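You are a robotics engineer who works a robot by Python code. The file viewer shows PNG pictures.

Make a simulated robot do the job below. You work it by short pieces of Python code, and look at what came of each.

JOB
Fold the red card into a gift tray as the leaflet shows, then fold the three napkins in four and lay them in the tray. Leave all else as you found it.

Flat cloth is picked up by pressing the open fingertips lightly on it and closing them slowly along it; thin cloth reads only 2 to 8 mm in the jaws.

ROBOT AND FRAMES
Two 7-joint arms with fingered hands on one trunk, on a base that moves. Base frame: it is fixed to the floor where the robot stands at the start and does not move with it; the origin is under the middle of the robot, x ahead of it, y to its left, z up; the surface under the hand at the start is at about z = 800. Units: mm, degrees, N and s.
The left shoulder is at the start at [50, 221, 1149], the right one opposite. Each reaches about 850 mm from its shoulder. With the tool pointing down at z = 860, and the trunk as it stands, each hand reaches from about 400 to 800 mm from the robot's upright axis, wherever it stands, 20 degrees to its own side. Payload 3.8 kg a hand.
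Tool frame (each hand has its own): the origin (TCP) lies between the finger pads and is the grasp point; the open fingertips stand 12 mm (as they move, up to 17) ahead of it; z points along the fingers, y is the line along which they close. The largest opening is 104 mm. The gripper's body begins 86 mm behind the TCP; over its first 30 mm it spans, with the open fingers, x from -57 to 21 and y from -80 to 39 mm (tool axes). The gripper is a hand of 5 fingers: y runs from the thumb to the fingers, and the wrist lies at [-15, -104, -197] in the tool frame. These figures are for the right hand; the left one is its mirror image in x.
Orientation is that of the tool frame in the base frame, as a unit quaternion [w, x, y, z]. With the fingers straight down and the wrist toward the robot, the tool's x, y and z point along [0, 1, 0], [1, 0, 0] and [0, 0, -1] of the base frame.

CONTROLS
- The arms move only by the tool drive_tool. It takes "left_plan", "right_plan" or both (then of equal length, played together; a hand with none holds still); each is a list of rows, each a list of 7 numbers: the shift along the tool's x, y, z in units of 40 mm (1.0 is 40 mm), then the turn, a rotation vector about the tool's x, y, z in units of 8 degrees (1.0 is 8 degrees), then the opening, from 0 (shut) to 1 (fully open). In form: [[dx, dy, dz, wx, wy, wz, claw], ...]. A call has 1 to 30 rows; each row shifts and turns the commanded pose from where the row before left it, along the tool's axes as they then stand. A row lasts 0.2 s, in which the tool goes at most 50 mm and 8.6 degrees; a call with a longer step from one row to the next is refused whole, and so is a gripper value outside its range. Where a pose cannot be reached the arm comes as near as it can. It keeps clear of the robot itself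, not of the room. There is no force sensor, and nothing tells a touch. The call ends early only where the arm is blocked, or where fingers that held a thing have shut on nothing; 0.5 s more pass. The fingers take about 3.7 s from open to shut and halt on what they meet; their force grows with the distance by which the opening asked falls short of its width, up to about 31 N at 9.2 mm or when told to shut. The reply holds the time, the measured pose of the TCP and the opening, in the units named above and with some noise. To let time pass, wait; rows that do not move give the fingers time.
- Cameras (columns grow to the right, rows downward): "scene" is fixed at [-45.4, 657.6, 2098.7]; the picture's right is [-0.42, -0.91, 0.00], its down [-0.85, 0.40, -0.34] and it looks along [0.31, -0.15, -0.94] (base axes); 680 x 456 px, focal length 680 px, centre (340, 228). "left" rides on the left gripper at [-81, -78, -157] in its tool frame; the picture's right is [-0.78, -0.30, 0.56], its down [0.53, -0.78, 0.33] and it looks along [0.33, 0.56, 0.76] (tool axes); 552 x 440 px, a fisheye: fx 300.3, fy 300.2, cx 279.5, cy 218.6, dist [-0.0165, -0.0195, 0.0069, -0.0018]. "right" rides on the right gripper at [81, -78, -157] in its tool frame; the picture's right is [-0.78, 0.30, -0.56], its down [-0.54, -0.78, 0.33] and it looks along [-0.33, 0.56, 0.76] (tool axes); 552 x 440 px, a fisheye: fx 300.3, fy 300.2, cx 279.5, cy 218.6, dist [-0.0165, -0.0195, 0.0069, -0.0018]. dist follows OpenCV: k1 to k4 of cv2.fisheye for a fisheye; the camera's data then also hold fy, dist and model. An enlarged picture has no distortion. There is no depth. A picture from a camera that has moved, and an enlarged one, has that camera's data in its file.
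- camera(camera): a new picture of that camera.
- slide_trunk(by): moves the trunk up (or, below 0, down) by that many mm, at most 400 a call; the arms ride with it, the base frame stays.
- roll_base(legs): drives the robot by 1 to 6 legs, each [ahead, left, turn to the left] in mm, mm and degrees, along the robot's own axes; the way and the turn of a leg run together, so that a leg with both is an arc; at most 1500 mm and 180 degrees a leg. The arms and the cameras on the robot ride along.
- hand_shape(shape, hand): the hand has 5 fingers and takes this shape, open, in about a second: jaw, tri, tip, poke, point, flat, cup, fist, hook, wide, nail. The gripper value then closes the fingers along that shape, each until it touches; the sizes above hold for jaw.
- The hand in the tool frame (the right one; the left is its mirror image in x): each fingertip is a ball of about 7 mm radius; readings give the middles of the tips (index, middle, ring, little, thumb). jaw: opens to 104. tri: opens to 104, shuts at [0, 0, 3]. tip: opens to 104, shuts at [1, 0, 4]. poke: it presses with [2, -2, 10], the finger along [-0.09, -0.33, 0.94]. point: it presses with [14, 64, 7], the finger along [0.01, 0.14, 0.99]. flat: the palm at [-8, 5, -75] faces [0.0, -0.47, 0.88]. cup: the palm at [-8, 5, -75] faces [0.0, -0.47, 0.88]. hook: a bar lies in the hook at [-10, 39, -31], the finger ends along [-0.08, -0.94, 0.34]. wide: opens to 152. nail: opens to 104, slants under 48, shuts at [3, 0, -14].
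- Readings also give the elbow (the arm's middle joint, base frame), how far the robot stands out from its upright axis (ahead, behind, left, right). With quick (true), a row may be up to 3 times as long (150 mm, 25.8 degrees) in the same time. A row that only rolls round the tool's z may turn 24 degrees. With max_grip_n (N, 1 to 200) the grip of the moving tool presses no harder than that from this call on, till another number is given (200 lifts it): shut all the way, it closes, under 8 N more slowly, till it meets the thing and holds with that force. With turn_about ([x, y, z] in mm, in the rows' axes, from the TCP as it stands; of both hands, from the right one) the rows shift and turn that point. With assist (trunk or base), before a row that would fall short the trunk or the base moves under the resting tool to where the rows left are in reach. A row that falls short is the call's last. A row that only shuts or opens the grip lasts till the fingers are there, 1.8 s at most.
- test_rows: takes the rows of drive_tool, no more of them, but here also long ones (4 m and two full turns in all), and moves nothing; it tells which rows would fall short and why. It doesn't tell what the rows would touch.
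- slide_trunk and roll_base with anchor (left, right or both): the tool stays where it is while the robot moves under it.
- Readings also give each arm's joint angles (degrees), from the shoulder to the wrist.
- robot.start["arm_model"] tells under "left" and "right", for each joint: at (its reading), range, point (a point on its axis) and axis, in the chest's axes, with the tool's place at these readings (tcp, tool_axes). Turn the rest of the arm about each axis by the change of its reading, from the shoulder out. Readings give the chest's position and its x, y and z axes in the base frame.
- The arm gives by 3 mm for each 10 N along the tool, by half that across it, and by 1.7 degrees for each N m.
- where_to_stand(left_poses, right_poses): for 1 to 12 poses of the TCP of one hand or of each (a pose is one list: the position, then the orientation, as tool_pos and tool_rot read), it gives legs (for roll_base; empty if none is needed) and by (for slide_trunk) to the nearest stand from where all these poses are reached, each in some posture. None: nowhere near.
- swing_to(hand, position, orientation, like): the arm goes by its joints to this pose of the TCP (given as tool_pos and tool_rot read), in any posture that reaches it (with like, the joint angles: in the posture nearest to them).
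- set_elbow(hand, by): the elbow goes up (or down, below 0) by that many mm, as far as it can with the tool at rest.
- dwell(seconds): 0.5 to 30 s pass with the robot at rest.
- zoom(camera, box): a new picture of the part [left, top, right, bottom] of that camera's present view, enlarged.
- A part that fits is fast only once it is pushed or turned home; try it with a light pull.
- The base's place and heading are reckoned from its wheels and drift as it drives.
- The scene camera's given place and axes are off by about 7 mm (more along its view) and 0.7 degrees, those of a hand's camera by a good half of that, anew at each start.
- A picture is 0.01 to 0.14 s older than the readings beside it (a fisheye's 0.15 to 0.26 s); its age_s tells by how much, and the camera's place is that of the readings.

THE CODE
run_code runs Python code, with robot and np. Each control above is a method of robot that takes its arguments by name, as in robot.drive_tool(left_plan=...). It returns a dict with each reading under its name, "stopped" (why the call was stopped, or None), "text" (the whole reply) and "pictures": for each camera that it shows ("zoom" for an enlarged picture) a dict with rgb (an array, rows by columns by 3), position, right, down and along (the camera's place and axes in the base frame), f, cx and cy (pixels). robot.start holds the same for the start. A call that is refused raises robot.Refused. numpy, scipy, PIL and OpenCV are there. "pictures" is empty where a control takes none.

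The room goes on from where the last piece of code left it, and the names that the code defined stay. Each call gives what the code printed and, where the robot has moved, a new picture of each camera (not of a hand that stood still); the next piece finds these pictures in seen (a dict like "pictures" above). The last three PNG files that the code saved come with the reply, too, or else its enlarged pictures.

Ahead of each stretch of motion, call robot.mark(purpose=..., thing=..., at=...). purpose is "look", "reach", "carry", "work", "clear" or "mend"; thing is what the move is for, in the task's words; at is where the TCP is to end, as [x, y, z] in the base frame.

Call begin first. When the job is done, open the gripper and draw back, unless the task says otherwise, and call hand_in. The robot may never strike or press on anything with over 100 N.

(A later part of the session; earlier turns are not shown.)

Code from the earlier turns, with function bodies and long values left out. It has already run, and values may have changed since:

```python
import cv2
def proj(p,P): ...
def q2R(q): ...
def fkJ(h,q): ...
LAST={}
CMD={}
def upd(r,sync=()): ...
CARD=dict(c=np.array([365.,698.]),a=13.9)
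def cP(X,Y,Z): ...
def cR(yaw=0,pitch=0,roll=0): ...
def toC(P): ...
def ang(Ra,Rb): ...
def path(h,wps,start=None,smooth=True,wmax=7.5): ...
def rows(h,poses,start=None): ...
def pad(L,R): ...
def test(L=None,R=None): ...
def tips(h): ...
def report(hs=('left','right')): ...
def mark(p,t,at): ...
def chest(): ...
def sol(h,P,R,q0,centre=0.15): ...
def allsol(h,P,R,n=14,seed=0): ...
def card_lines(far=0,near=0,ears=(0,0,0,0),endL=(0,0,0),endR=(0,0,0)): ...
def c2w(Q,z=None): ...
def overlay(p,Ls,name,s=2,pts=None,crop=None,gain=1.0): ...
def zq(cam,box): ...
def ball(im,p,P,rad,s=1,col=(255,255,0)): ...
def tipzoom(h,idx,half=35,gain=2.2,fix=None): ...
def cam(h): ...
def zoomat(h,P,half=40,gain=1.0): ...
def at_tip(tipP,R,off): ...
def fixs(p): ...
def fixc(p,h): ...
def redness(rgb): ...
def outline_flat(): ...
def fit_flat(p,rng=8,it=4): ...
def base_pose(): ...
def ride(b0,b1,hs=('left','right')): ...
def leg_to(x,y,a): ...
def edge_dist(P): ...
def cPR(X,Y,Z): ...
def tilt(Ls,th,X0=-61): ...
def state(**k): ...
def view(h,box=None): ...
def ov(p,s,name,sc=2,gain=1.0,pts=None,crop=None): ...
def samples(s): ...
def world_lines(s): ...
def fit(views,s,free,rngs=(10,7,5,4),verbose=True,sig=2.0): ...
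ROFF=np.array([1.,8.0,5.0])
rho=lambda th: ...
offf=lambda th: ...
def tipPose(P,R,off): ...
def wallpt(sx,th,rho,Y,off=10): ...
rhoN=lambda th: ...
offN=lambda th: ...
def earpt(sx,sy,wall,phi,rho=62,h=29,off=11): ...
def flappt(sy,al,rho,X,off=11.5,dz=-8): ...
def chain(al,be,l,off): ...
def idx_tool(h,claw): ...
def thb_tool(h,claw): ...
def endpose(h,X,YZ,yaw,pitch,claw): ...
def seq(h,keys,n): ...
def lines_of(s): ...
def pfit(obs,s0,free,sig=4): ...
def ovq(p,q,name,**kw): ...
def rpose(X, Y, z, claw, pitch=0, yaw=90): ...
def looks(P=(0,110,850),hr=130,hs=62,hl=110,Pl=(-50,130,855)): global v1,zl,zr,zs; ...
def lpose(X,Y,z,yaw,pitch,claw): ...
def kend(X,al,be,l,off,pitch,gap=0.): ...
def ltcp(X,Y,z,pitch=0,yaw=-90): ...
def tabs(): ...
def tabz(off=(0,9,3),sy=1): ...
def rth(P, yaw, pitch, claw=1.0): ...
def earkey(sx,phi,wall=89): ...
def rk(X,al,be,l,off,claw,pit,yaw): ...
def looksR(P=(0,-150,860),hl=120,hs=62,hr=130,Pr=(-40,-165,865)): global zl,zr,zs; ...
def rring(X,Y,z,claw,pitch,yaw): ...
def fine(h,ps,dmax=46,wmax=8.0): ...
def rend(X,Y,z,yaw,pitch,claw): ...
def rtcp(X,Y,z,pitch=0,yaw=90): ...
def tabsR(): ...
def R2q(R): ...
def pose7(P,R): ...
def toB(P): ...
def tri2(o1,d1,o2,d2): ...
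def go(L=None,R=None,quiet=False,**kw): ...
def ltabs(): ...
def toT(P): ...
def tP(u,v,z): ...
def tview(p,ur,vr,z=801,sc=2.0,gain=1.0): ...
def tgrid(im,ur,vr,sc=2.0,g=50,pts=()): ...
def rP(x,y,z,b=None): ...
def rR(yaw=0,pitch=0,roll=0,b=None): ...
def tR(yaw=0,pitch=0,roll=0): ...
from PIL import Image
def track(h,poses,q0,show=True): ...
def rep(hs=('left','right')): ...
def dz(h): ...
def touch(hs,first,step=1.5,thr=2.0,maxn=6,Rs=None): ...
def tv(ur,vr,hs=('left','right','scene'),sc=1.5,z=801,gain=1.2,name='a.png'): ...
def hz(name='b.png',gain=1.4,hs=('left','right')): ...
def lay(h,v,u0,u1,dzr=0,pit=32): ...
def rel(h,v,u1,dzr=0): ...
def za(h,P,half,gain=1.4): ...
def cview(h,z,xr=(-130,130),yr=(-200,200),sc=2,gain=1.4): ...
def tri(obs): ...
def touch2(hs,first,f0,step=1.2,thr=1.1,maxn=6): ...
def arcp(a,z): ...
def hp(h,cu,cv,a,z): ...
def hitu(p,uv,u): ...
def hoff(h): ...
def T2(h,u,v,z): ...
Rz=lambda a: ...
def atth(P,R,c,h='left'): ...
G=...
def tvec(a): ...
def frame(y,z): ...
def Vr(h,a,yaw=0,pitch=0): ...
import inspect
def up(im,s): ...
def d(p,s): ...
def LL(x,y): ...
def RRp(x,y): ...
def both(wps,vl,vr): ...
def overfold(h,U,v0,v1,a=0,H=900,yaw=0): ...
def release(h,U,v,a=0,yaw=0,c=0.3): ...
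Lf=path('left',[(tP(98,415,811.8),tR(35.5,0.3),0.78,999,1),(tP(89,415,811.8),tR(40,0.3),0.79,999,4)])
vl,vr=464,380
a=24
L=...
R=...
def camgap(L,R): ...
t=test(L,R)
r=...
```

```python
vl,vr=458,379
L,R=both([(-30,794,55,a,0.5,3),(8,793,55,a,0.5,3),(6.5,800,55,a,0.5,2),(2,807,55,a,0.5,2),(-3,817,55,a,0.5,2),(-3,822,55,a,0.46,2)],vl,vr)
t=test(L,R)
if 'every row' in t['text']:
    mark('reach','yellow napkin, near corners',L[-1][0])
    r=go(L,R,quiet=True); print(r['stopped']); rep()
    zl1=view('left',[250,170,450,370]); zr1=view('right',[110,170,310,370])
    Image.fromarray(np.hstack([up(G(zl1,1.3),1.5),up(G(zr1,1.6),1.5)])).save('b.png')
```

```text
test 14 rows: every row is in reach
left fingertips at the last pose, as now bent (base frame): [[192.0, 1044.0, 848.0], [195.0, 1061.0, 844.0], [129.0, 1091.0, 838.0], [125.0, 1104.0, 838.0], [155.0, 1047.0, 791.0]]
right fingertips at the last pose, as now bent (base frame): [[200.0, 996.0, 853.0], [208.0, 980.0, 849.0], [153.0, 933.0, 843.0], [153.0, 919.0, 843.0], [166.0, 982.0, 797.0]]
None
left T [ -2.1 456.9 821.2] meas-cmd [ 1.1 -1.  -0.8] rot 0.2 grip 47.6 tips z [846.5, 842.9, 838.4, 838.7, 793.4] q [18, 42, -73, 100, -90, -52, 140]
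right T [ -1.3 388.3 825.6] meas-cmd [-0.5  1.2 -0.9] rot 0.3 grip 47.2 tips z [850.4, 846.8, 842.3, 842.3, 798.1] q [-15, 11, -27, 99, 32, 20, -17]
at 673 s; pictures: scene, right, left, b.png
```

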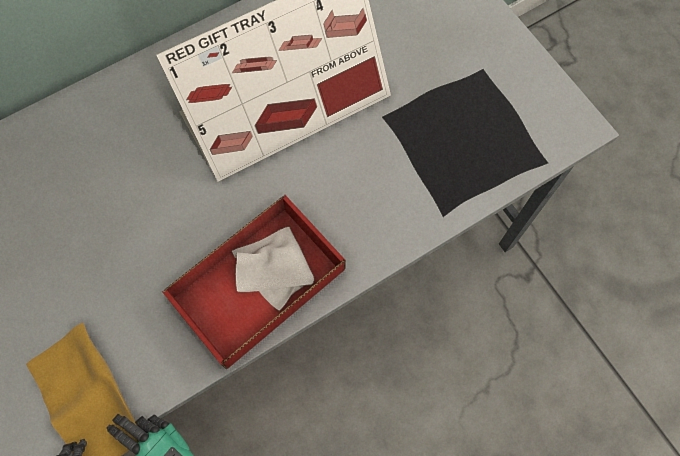

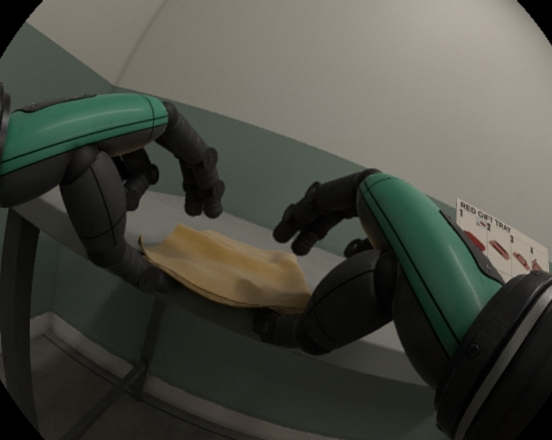

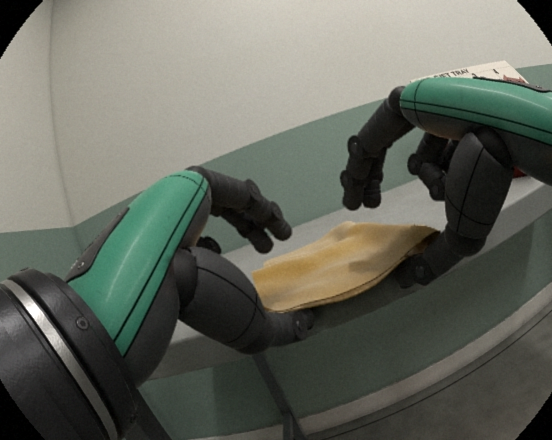

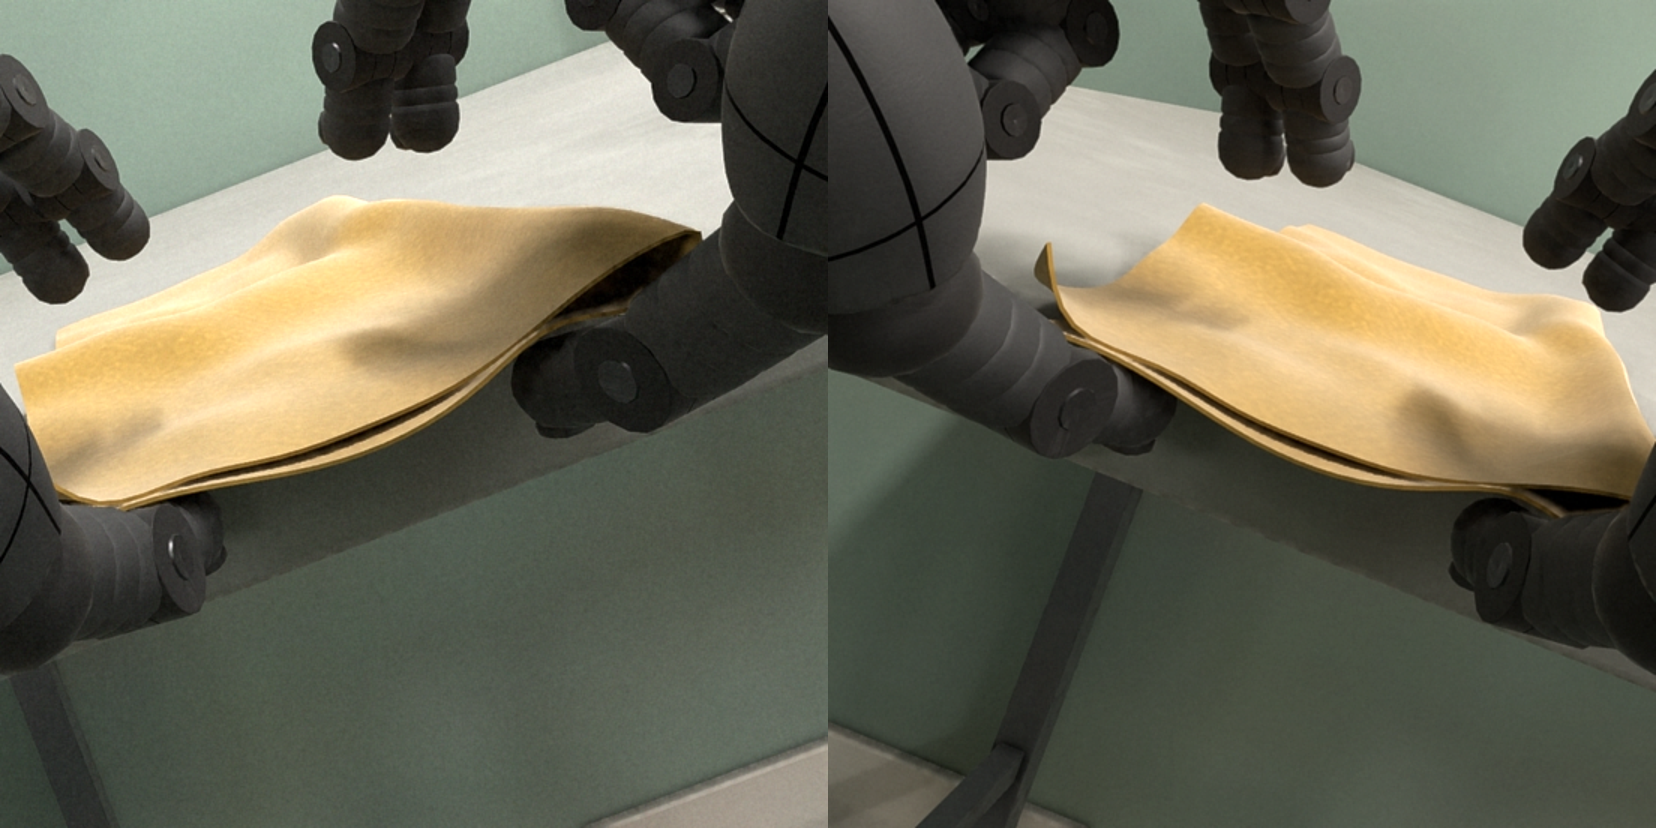

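```python
L,R=both([(-7,812,55,a,0.12,7),(-8,809.5,55,a,0.0,3),(-8,809.5,55,a,0.0,1)],vl,vr)
r=go(L,R,quiet=True,max_grip_n=15); print(r['stopped']); rep()
zl1=view('left',[250,170,450,370]); zr1=view('right',[110,170,310,370])
Image.fromarray(np.hstack([up(G(zl1,1.3),1.5),up(G(zr1,1.6),1.5)])).save('b.png')
tv((-60,260),(300,530),hs=('scene',),sc=2.2,z=804)
UL,UR=195,205
L=overfold('left',UL,vl,467,a=a); R=overfold('right',UR,vr,385,a=a); print(camgap(L,R)); t=test(L,R)
```

```text
None
left T [ -7.3 457.2 809.3] meas-cmd [ 0.8 -0.7 -0.2] rot 0.2 grip 3.1 tips z [814.3, 811.2, 829.6, 830.8, 801.3] q [18, 41, -74, 98, -92, -53, 142]
right T [ -5.6 388.5 813.8] meas-cmd [ 0.1  1.5 -0.2] rot 0.2 grip 3.1 tips z [818.7, 815.5, 836.7, 836.5, 808.0] q [-15, 11, -28, 97, 32, 22, -16]
[58, 58, 59, 59, 59, 59, 60, 60, 60, 60, 61, 61, 61, 62, 62, 62, 62]
test 17 rows: every row is in reach
left fingertips at the last pose, as now bent (base frame): [[373.0, 1080.0, 817.0], [370.0, 1096.0, 811.0], [358.0, 1136.0, 865.0], [356.0, 1148.0, 866.0], [357.0, 1086.0, 818.0]]
right fingertips at the last pose, as now bent (base frame): [[392.0, 1029.0, 823.0], [394.0, 1014.0, 817.0], [394.0, 970.0, 873.0], [396.0, 958.0, 873.0], [380.0, 1020.0, 823.0]]
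at 676 s; pictures: scene, right, left, b.png, a.png
```

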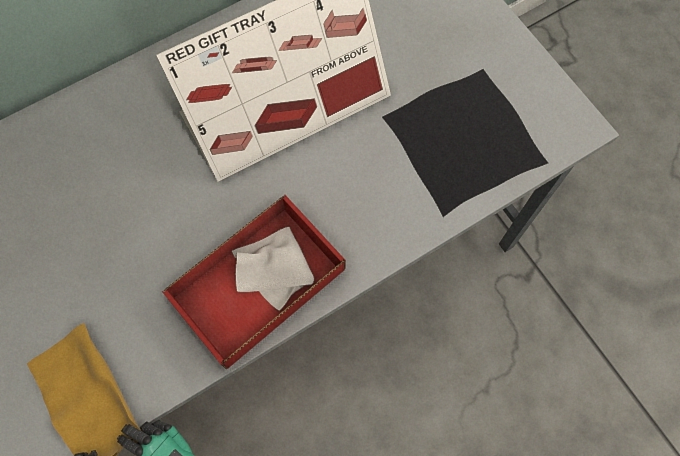

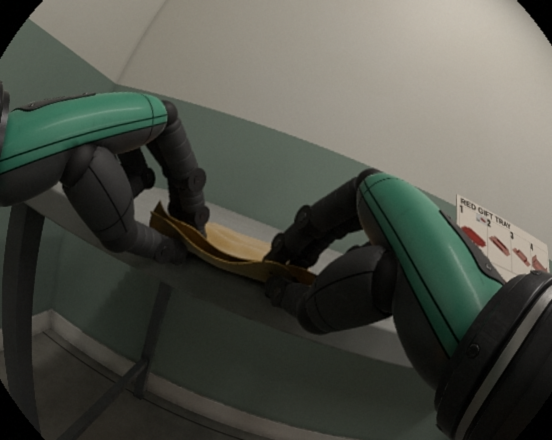

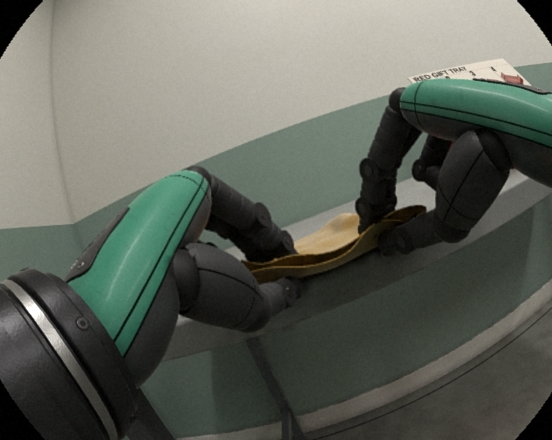

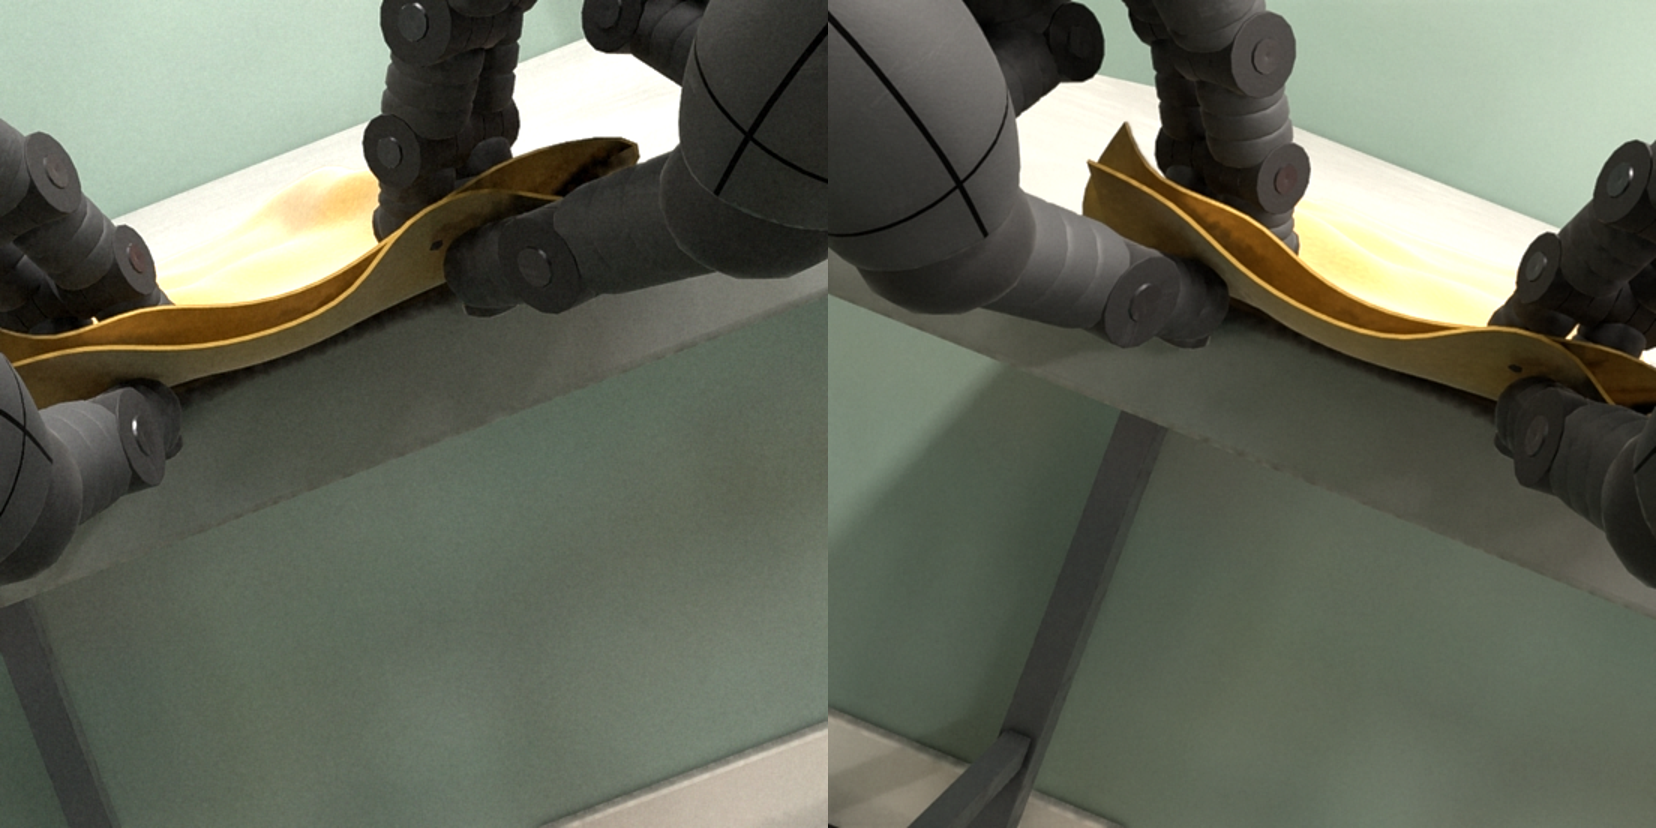

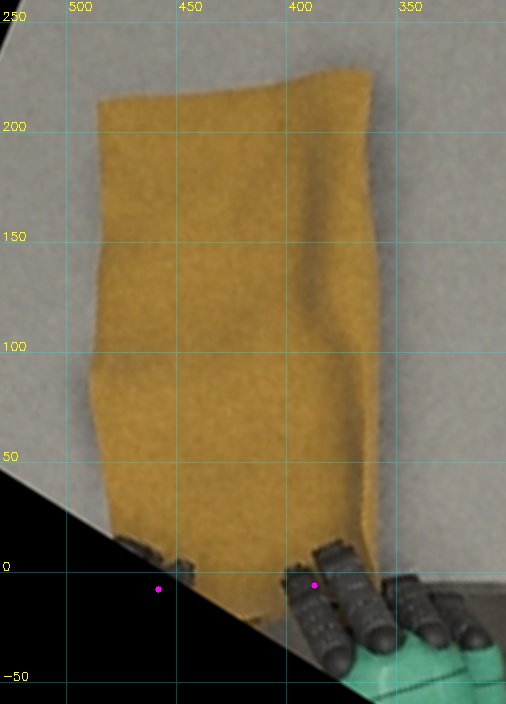

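```python
def overfold(h,U,v0,v1,a=0,H=900,yaw=0,zf=820):
    k=(U+10)/225; kz=(H-808)/92
    pts=[(-3,828,50,2),(15,862,40,2),(55,895,24,3),(105,900,8,3),(150,880,2,2),(None,848,-3,2),(U,zf,-7,3)]
    out=[]
    for i,(u,z,p,n) in enumerate(pts):
        uu=U-19*min(1,k*1.1) if u is None else (U if i==6 else -10+(u+10)*k); zz=z if i in(0,6) else 808+(z-808)*kz
        out.append((T2(h,uu,v0+(v1-v0)*min(1,(i+1)/6),max(zz,820)),Vr(h,a,yaw,p),0.0,999,n))
    return path(h,out)
UL,UR=188,198
L=overfold('left',UL,vl,465,a=a,zf=826); R=overfold('right',UR,vr,384,a=a,zf=829)
mark('work','yellow napkin, second fold',L[-1][0])
r=go(L,R,quiet=True); print(r['stopped']); rep()
tv((40,280),(320,530),sc=2.2,z=806)
```

```text
None
left T [189.5 461.3 826.6] meas-cmd [ 2.  -3.5  0.6] rot 0.3 grip 0.0 tips z [825.4, 818.6, 876.0, 875.6, 824.9] q [64, 24, -75, 61, 62, -41, 46]
right T [199.5 394.8 834.3] meas-cmd [-0.8  2.7  0.8] rot 0.5 grip 0.7 tips z [834.2, 827.0, 883.2, 883.1, 833.5] q [49, 7, -38, 56, 35, -55, 34]
at 681 s; pictures: scene, right, left, a.png
```

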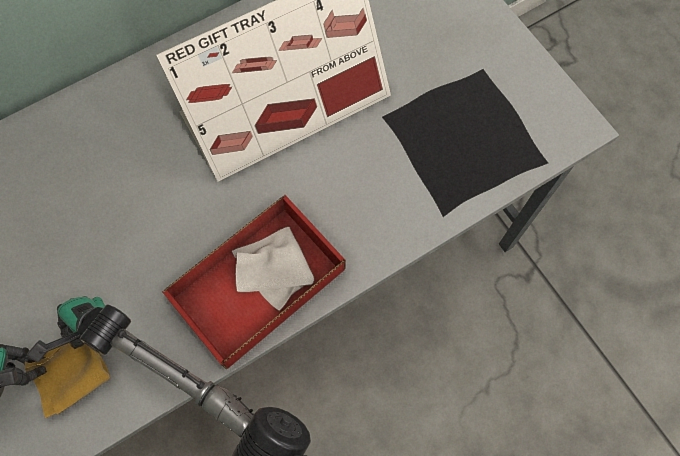

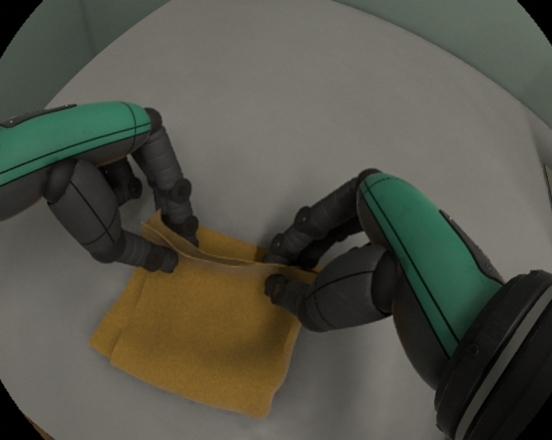

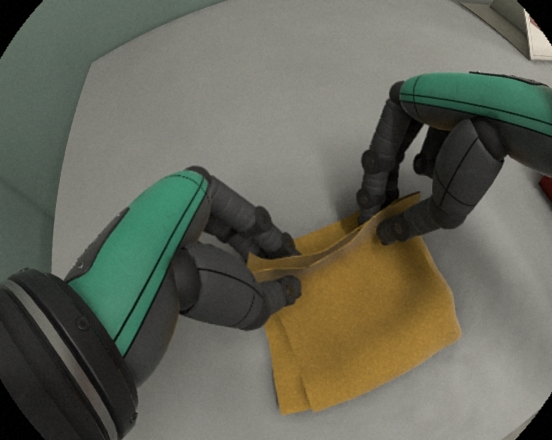

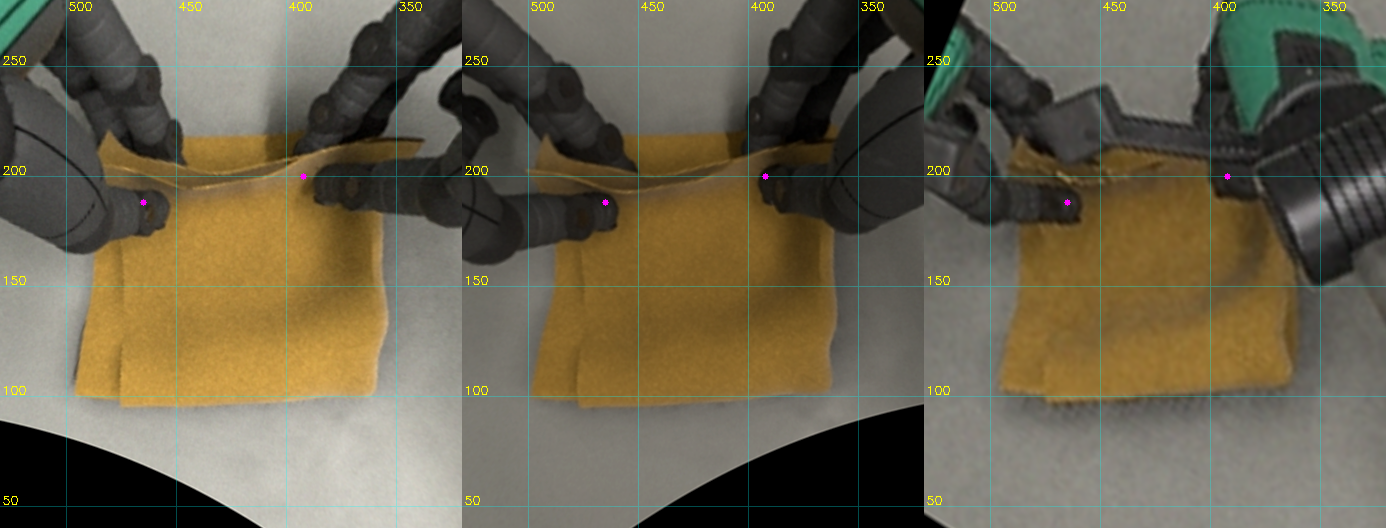

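```python
def release(h,U,v,a=0,yaw=0,c=0.3,z=820):
    return path(h,[(T2(h,U+4,v,z),Vr(h,a,yaw,-7),0.1,999,2),(T2(h,U+13,v,z+2),Vr(h,a,yaw,-7),c*0.75,999,3),(T2(h,U+19,v,z+14),Vr(h,a,yaw,-5),c,999,2),(T2(h,U+15,v,z+50),Vr(h,a,yaw,0),c+0.1,999,2)])
L=release('left',UL,463,a=a,z=826); R=release('right',UR,385,a=a,z=829)
L+=path('left',[(tP(170,560,905),Vr('left',12,-10,8),0.45,999,4),(tP(90,620,930),tR(-20,15),0.45,999,4)],start=L[-1])
R+=path('right',[(T2('right',198,390,884),Vr('right',18,0,0),0.45,999,3),(T2('right',165,422,860),tR(0,0),0.55,999,5)],start=R[-1])
print(camgap(L,R)); t=test(L,R)
if 'every row' in t['text']:
    mark('clear','yellow napkin',R[-1][0])
    r=go(L,R,quiet=True); print(r['stopped']); rep()
    tv((40,280),(320,530),sc=2.2,z=808)
```

```text
[59, 58, 58, 58, 58, 58, 58, 58, 58, 74, 90, 104, 111, 119, 130, 144, 162]
test 17 rows: every row is in reach
left fingertips at the last pose, as now bent (base frame): [[246.0, 1214.0, 925.0], [248.0, 1233.0, 926.0], [226.0, 1253.0, 990.0], [225.0, 1266.0, 995.0], [233.0, 1226.0, 923.0]]
right fingertips at the last pose, as now bent (base frame): [[347.0, 1059.0, 860.0], [349.0, 1041.0, 861.0], [342.0, 1024.0, 929.0], [342.0, 1012.0, 934.0], [337.0, 1049.0, 862.0]]
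None
left T [ 90.8 618.9 928.9] meas-cmd [ 1.  -1.  -1.1] rot 0.0 grip 45.8 tips z [932.6, 932.8, 981.3, 987.0, 918.1] q [62, 69, -76, 113, 39, -35, 45]
right T [167.1 430.7 863.9] meas-cmd [ 0.   0.7 -0.6] rot 0.3 grip 56.0 tips z [859.7, 859.8, 919.4, 925.4, 860.5] q [51, 3, -50, 68, 9, -72, 48]
at 685 s; pictures: scene, right, left, a.png
```

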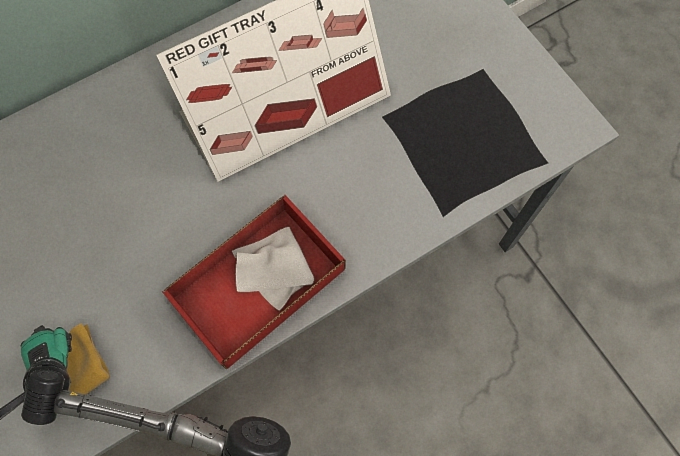

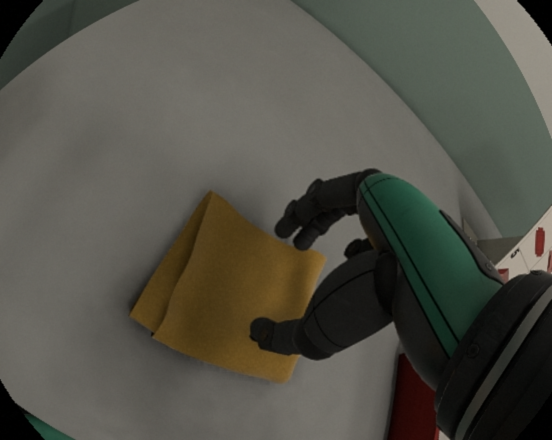

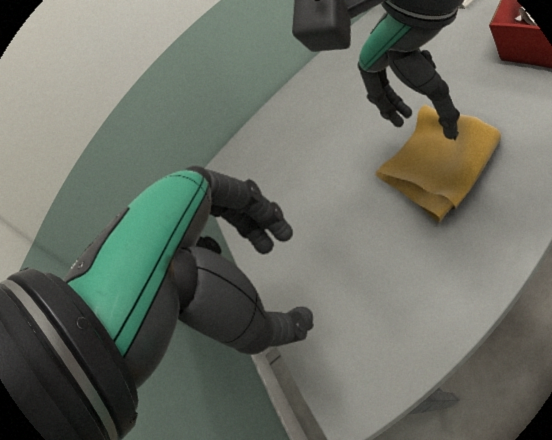

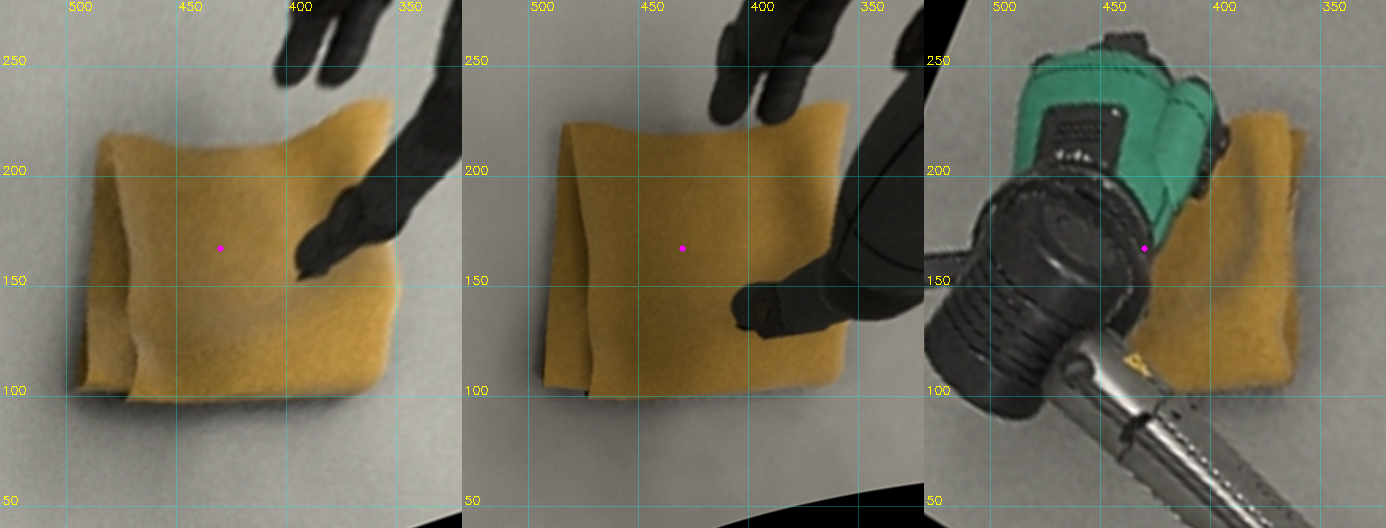

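```python
zl=view('left',[365,95,515,245]); Image.fromarray(up(G(zl,1.3),1.5)).save('c.png')
R=path('right',[(T2('right',168,422,824),tR(0,0.3),0.6,15,3),(T2('right',168,422,811),tR(0,0.3),0.6,5,3),(T2('right',168,422,811),tR(0,0.3),0.6,5,1)])
mark('reach','yellow napkin',R[-1][0])
r=go(None,R,quiet=True); print(r['stopped']); rep(('right',))
R=path('right',[(T2('right',150,422,811),None,0.6,999,2),(T2('right',60,422,811),None,0.6,999,6),(T2('right',45,422,811),None,0.6,999,2)])
mark('work','yellow napkin, slide it to the edge',R[-1][0])
r=go(None,R,quiet=True); print(r['stopped']); rep(('right',))
tv((-60,180),(320,530),sc=2.2,z=808)
```

```text
None
right T [170.1 431.5 817.8] meas-cmd [-0.1  1.4  2.3] rot 0.5 grip 61.6 tips z [815.0, 813.7, 873.2, 879.2, 814.5] q [49, 1, -52, 61, 7, -65, 49]
None
right T [ 47.8 431.7 817.3] meas-cmd [0.5 1.8 1.8] rot 0.5 grip 53.9 tips z [813.1, 814.6, 875.5, 882.4, 813.8] q [34, 12, -57, 94, 1, -79, 58]
at 689 s; pictures: scene, right, c.png, a.png
```

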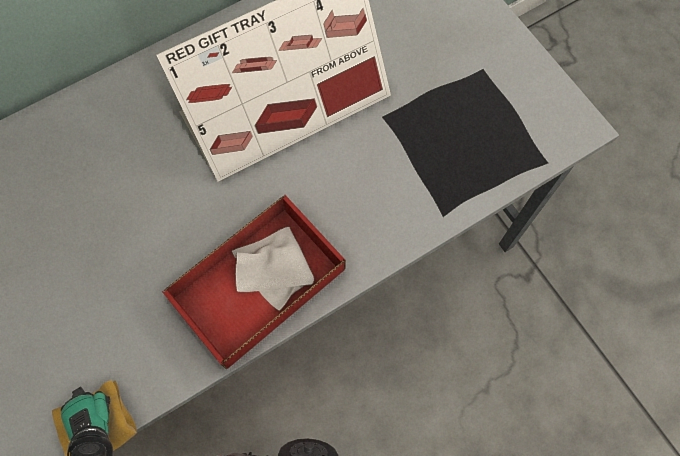

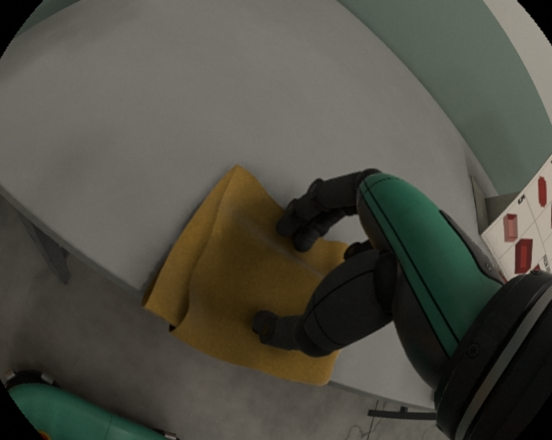

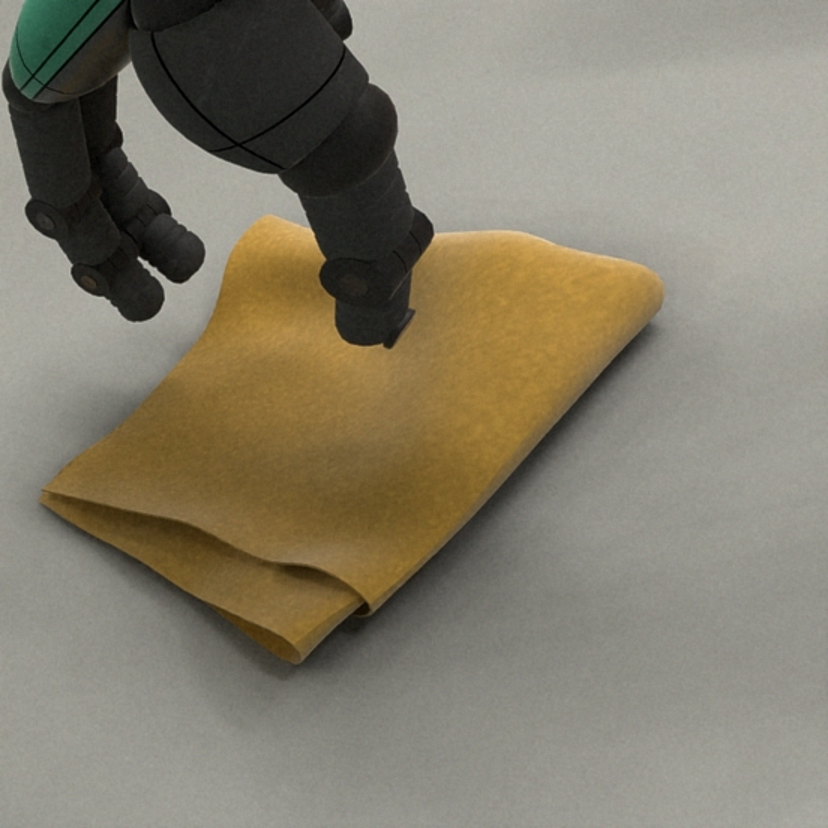

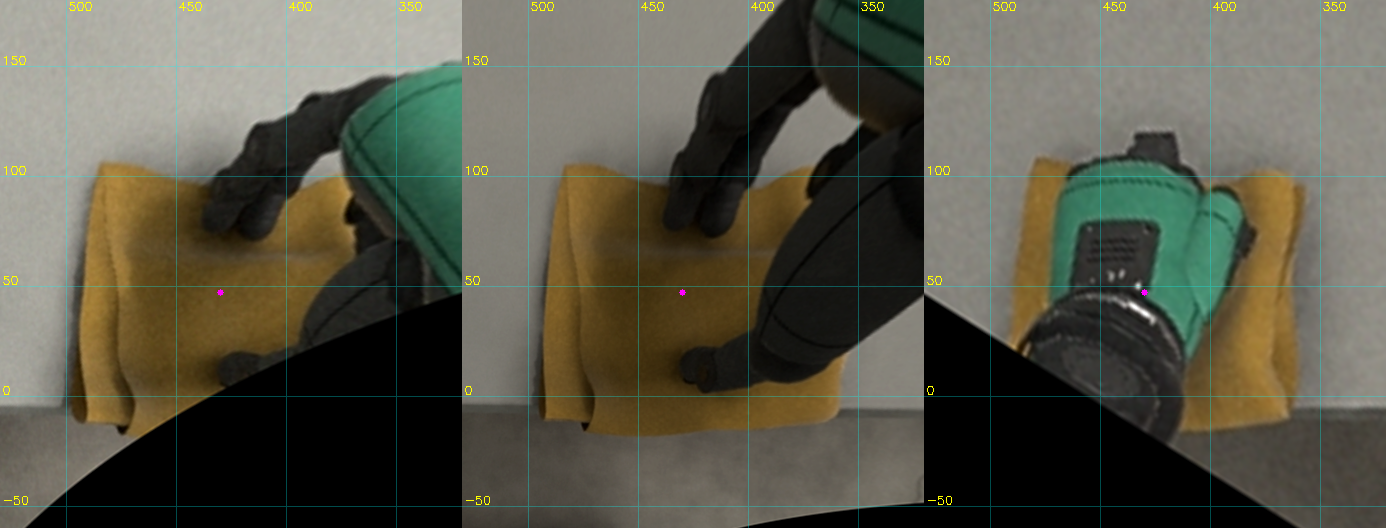

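```python
vr=425
R=path('right',[(T2('right',39,422,812.6),None,0.6,999,3),(T2('right',39,422,828),None,0.6,999,2),(T2('right',10,423,858),tR(0,22),0.58,999,3),(T2('right',-40,vr,852),tR(0,45),0.55,999,4),(T2('right',-55,vr,815),tR(0,55),0.55,999,3)])
t=test(None,R)
if 'every row' in t['text']:
    mark('reach','yellow napkin, folded edge',R[-1][0])
    r=go(None,R,quiet=True); print(r['stopped']); rep(('right',))
    zl=view('left',[380,200,552,372]); zr1=view('right',[150,190,350,390])
    Image.fromarray(np.hstack([up(G(zl,1.3),1.5),up(G(zr1,1.6),1.5)])).save('b.png')
    tv((-60,180),(320,530),sc=2.2,z=808,hs=('left','scene'))
```

```text
test 15 rows: every row is in reach
right fingertips at the last pose, as now bent (base frame): [[148.0, 1034.0, 847.0], [148.0, 1015.0, 845.0], [76.0, 989.0, 847.0], [73.0, 977.0, 850.0], [109.0, 1019.0, 791.0]]
None
right T [-53.1 435.  818.9] meas-cmd [-0.4  2.  -0.6] rot 0.4 grip 57.7 tips z [846.2, 845.5, 844.4, 847.3, 787.1] q [20, 20, -86, 95, -76, -83, 104]
at 693 s; pictures: scene, right, b.png, a.png
```

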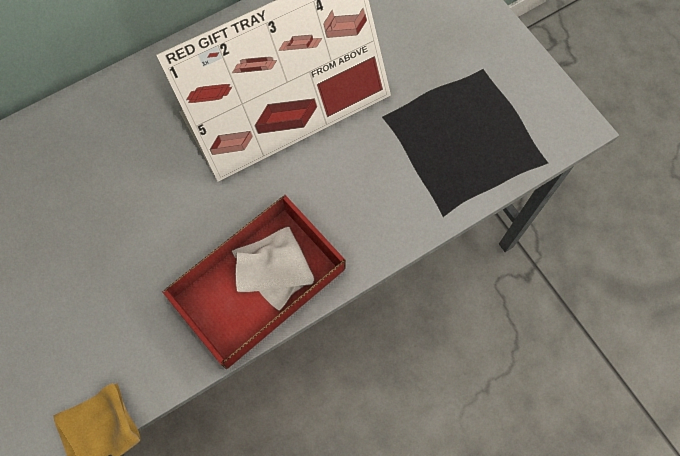

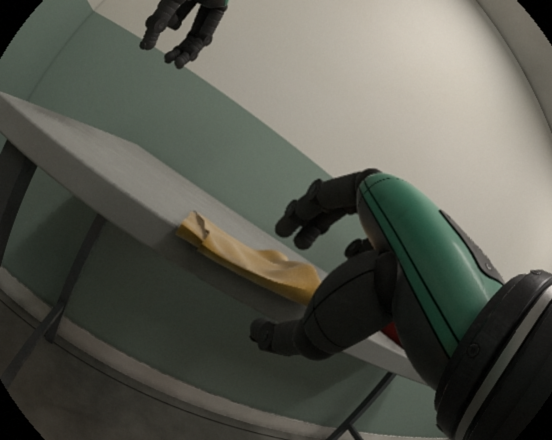

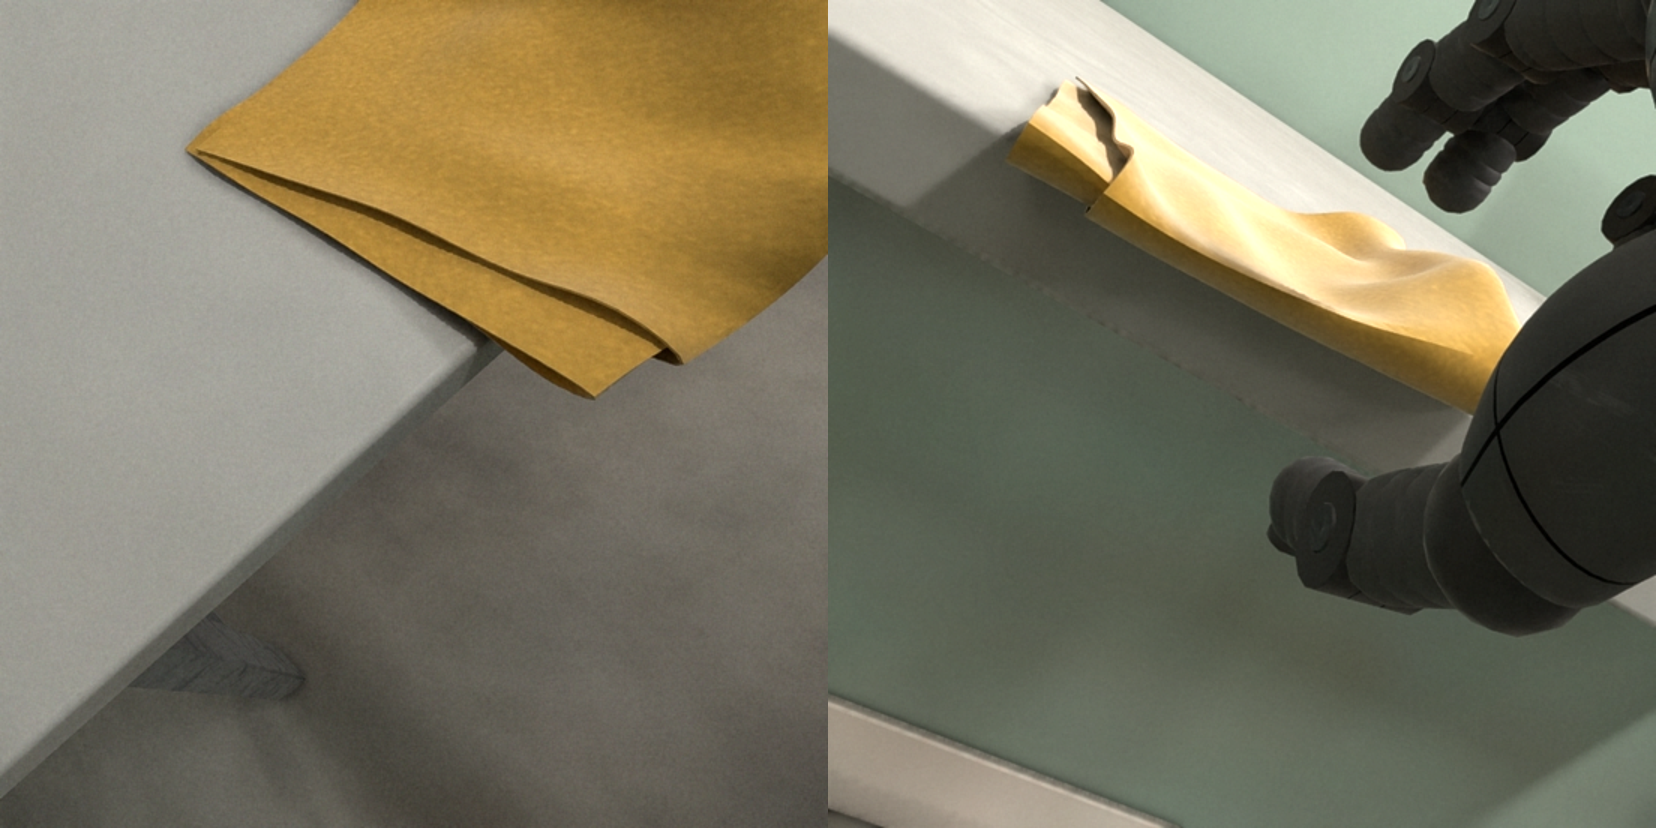

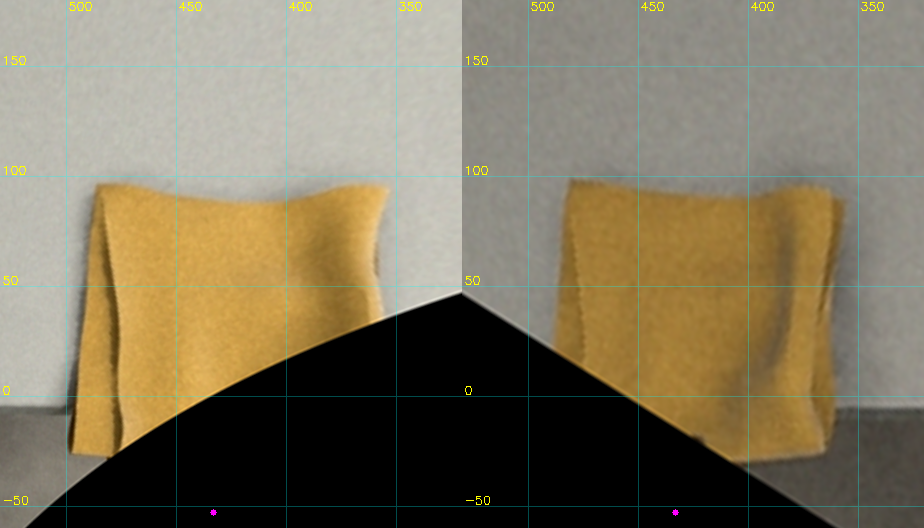

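```python
vr=423
R=path('right',[(T2('right',u,vr,z),tR(0,55),c,999,n) for u,z,c,n in [(-25,806,0.55,2),(4,808,0.55,3),(3,818,0.5,2),(-6,813,0.14,7),(-7,810.5,0,3),(-7,810.5,0,1)]])
mark('reach','yellow napkin, folded edge',R[-1][0])
r=go(None,R,quiet=True,max_grip_n=15); print(r['stopped']); rep(('right',))
zr1=view('right',[170,190,350,370]); Image.fromarray(up(G(zr1,1.6),1.5)).save('b.png')
cview('scene',805)
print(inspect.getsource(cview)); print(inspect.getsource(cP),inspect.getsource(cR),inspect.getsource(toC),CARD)
```

```text
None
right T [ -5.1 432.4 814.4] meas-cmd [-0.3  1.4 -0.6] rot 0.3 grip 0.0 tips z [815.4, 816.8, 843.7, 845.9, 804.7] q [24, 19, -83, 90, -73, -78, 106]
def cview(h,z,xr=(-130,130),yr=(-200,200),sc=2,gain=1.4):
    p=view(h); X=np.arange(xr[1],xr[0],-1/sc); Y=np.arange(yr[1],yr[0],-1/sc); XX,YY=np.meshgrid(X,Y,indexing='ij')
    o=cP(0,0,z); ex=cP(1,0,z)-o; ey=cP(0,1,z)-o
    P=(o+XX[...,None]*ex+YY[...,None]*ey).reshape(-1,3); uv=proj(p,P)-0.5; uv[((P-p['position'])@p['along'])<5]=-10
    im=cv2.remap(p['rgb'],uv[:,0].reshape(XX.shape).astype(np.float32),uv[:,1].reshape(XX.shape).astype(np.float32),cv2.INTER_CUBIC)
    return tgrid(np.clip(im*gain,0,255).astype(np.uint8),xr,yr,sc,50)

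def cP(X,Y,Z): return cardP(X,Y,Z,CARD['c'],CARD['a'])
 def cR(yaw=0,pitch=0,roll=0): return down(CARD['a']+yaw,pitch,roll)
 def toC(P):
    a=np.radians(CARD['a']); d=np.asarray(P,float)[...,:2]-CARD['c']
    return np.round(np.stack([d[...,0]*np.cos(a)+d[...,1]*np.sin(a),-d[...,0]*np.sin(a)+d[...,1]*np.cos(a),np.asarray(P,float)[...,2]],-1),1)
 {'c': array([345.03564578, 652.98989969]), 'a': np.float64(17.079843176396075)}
at 698 s; pictures: scene, right, b.png
```

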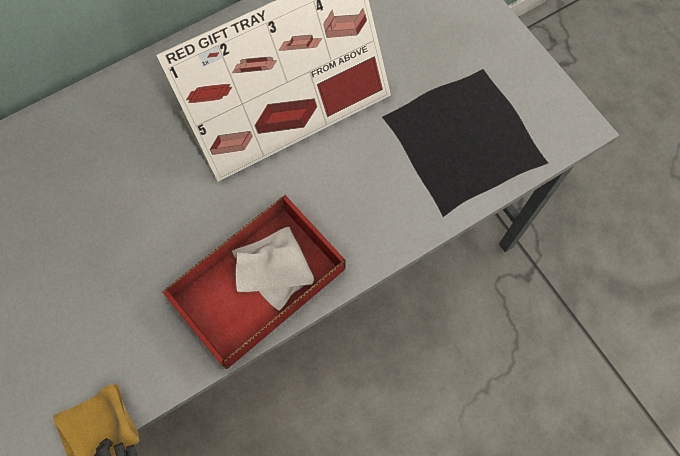

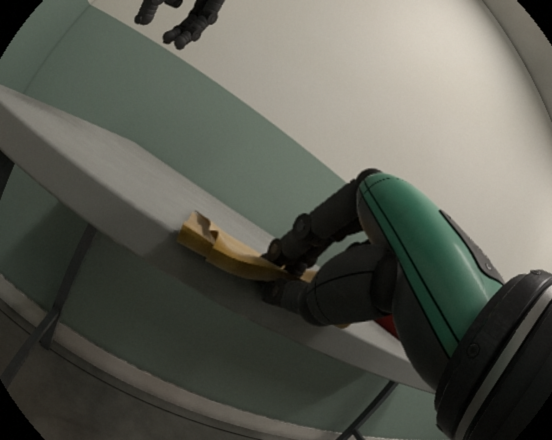

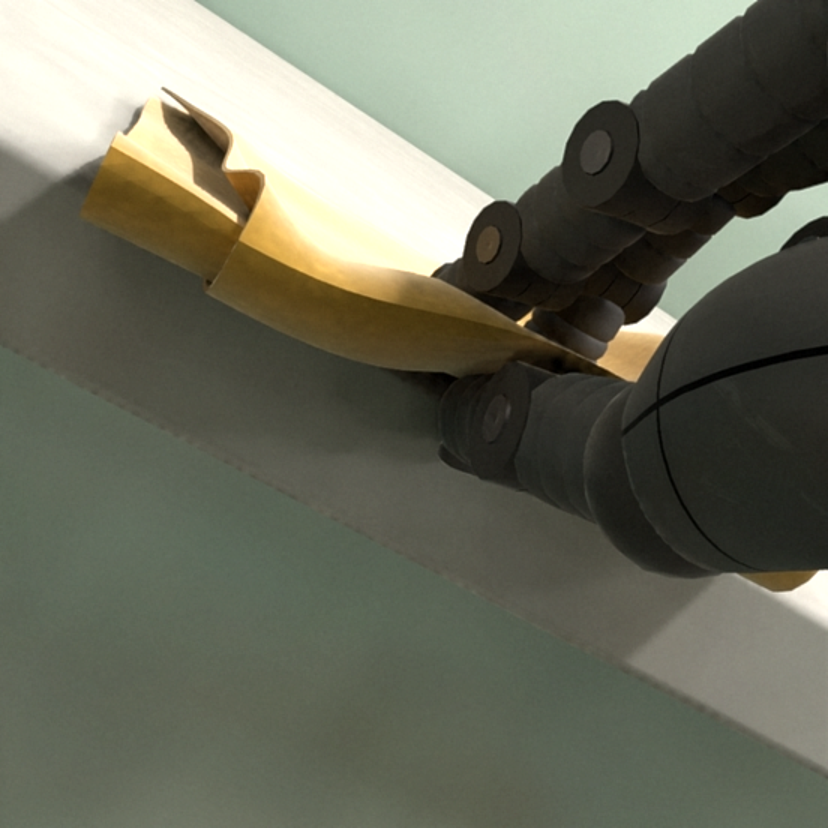

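```python
zs=view('scene',[215,215,335,315]); Image.fromarray(up(G(zs,1.1),1.8)).save('c.png')
def cviewp(p,z,xr=(-130,130),yr=(-200,200),sc=2,gain=1.4):
    X=np.arange(xr[1],xr[0],-1/sc); Y=np.arange(yr[1],yr[0],-1/sc); XX,YY=np.meshgrid(X,Y,indexing='ij')
    o=cP(0,0,z); ex=cP(1,0,z)-o; ey=cP(0,1,z)-o
    P=(o+XX[...,None]*ex+YY[...,None]*ey).reshape(-1,3); uv=proj(p,P)-0.5; uv[((P-p['position'])@p['along'])<5]=-10
    im=cv2.remap(p['rgb'],uv[:,0].reshape(XX.shape).astype(np.float32),uv[:,1].reshape(XX.shape).astype(np.float32),cv2.INTER_CUBIC)
    return tgrid(np.clip(im*gain,0,255).astype(np.uint8),xr,yr,sc,50)
Image.fromarray(cviewp(zs,808,(-110,110),(-160,70),4,1.1)).save('a.png')
print(toT(cP(0,0,800)),toT(cP(13,36,800)))
```

```text
[112.7  38.3 800. ] [119.9  75.9 800. ]
at 698 s; pictures: c.png, a.png
```

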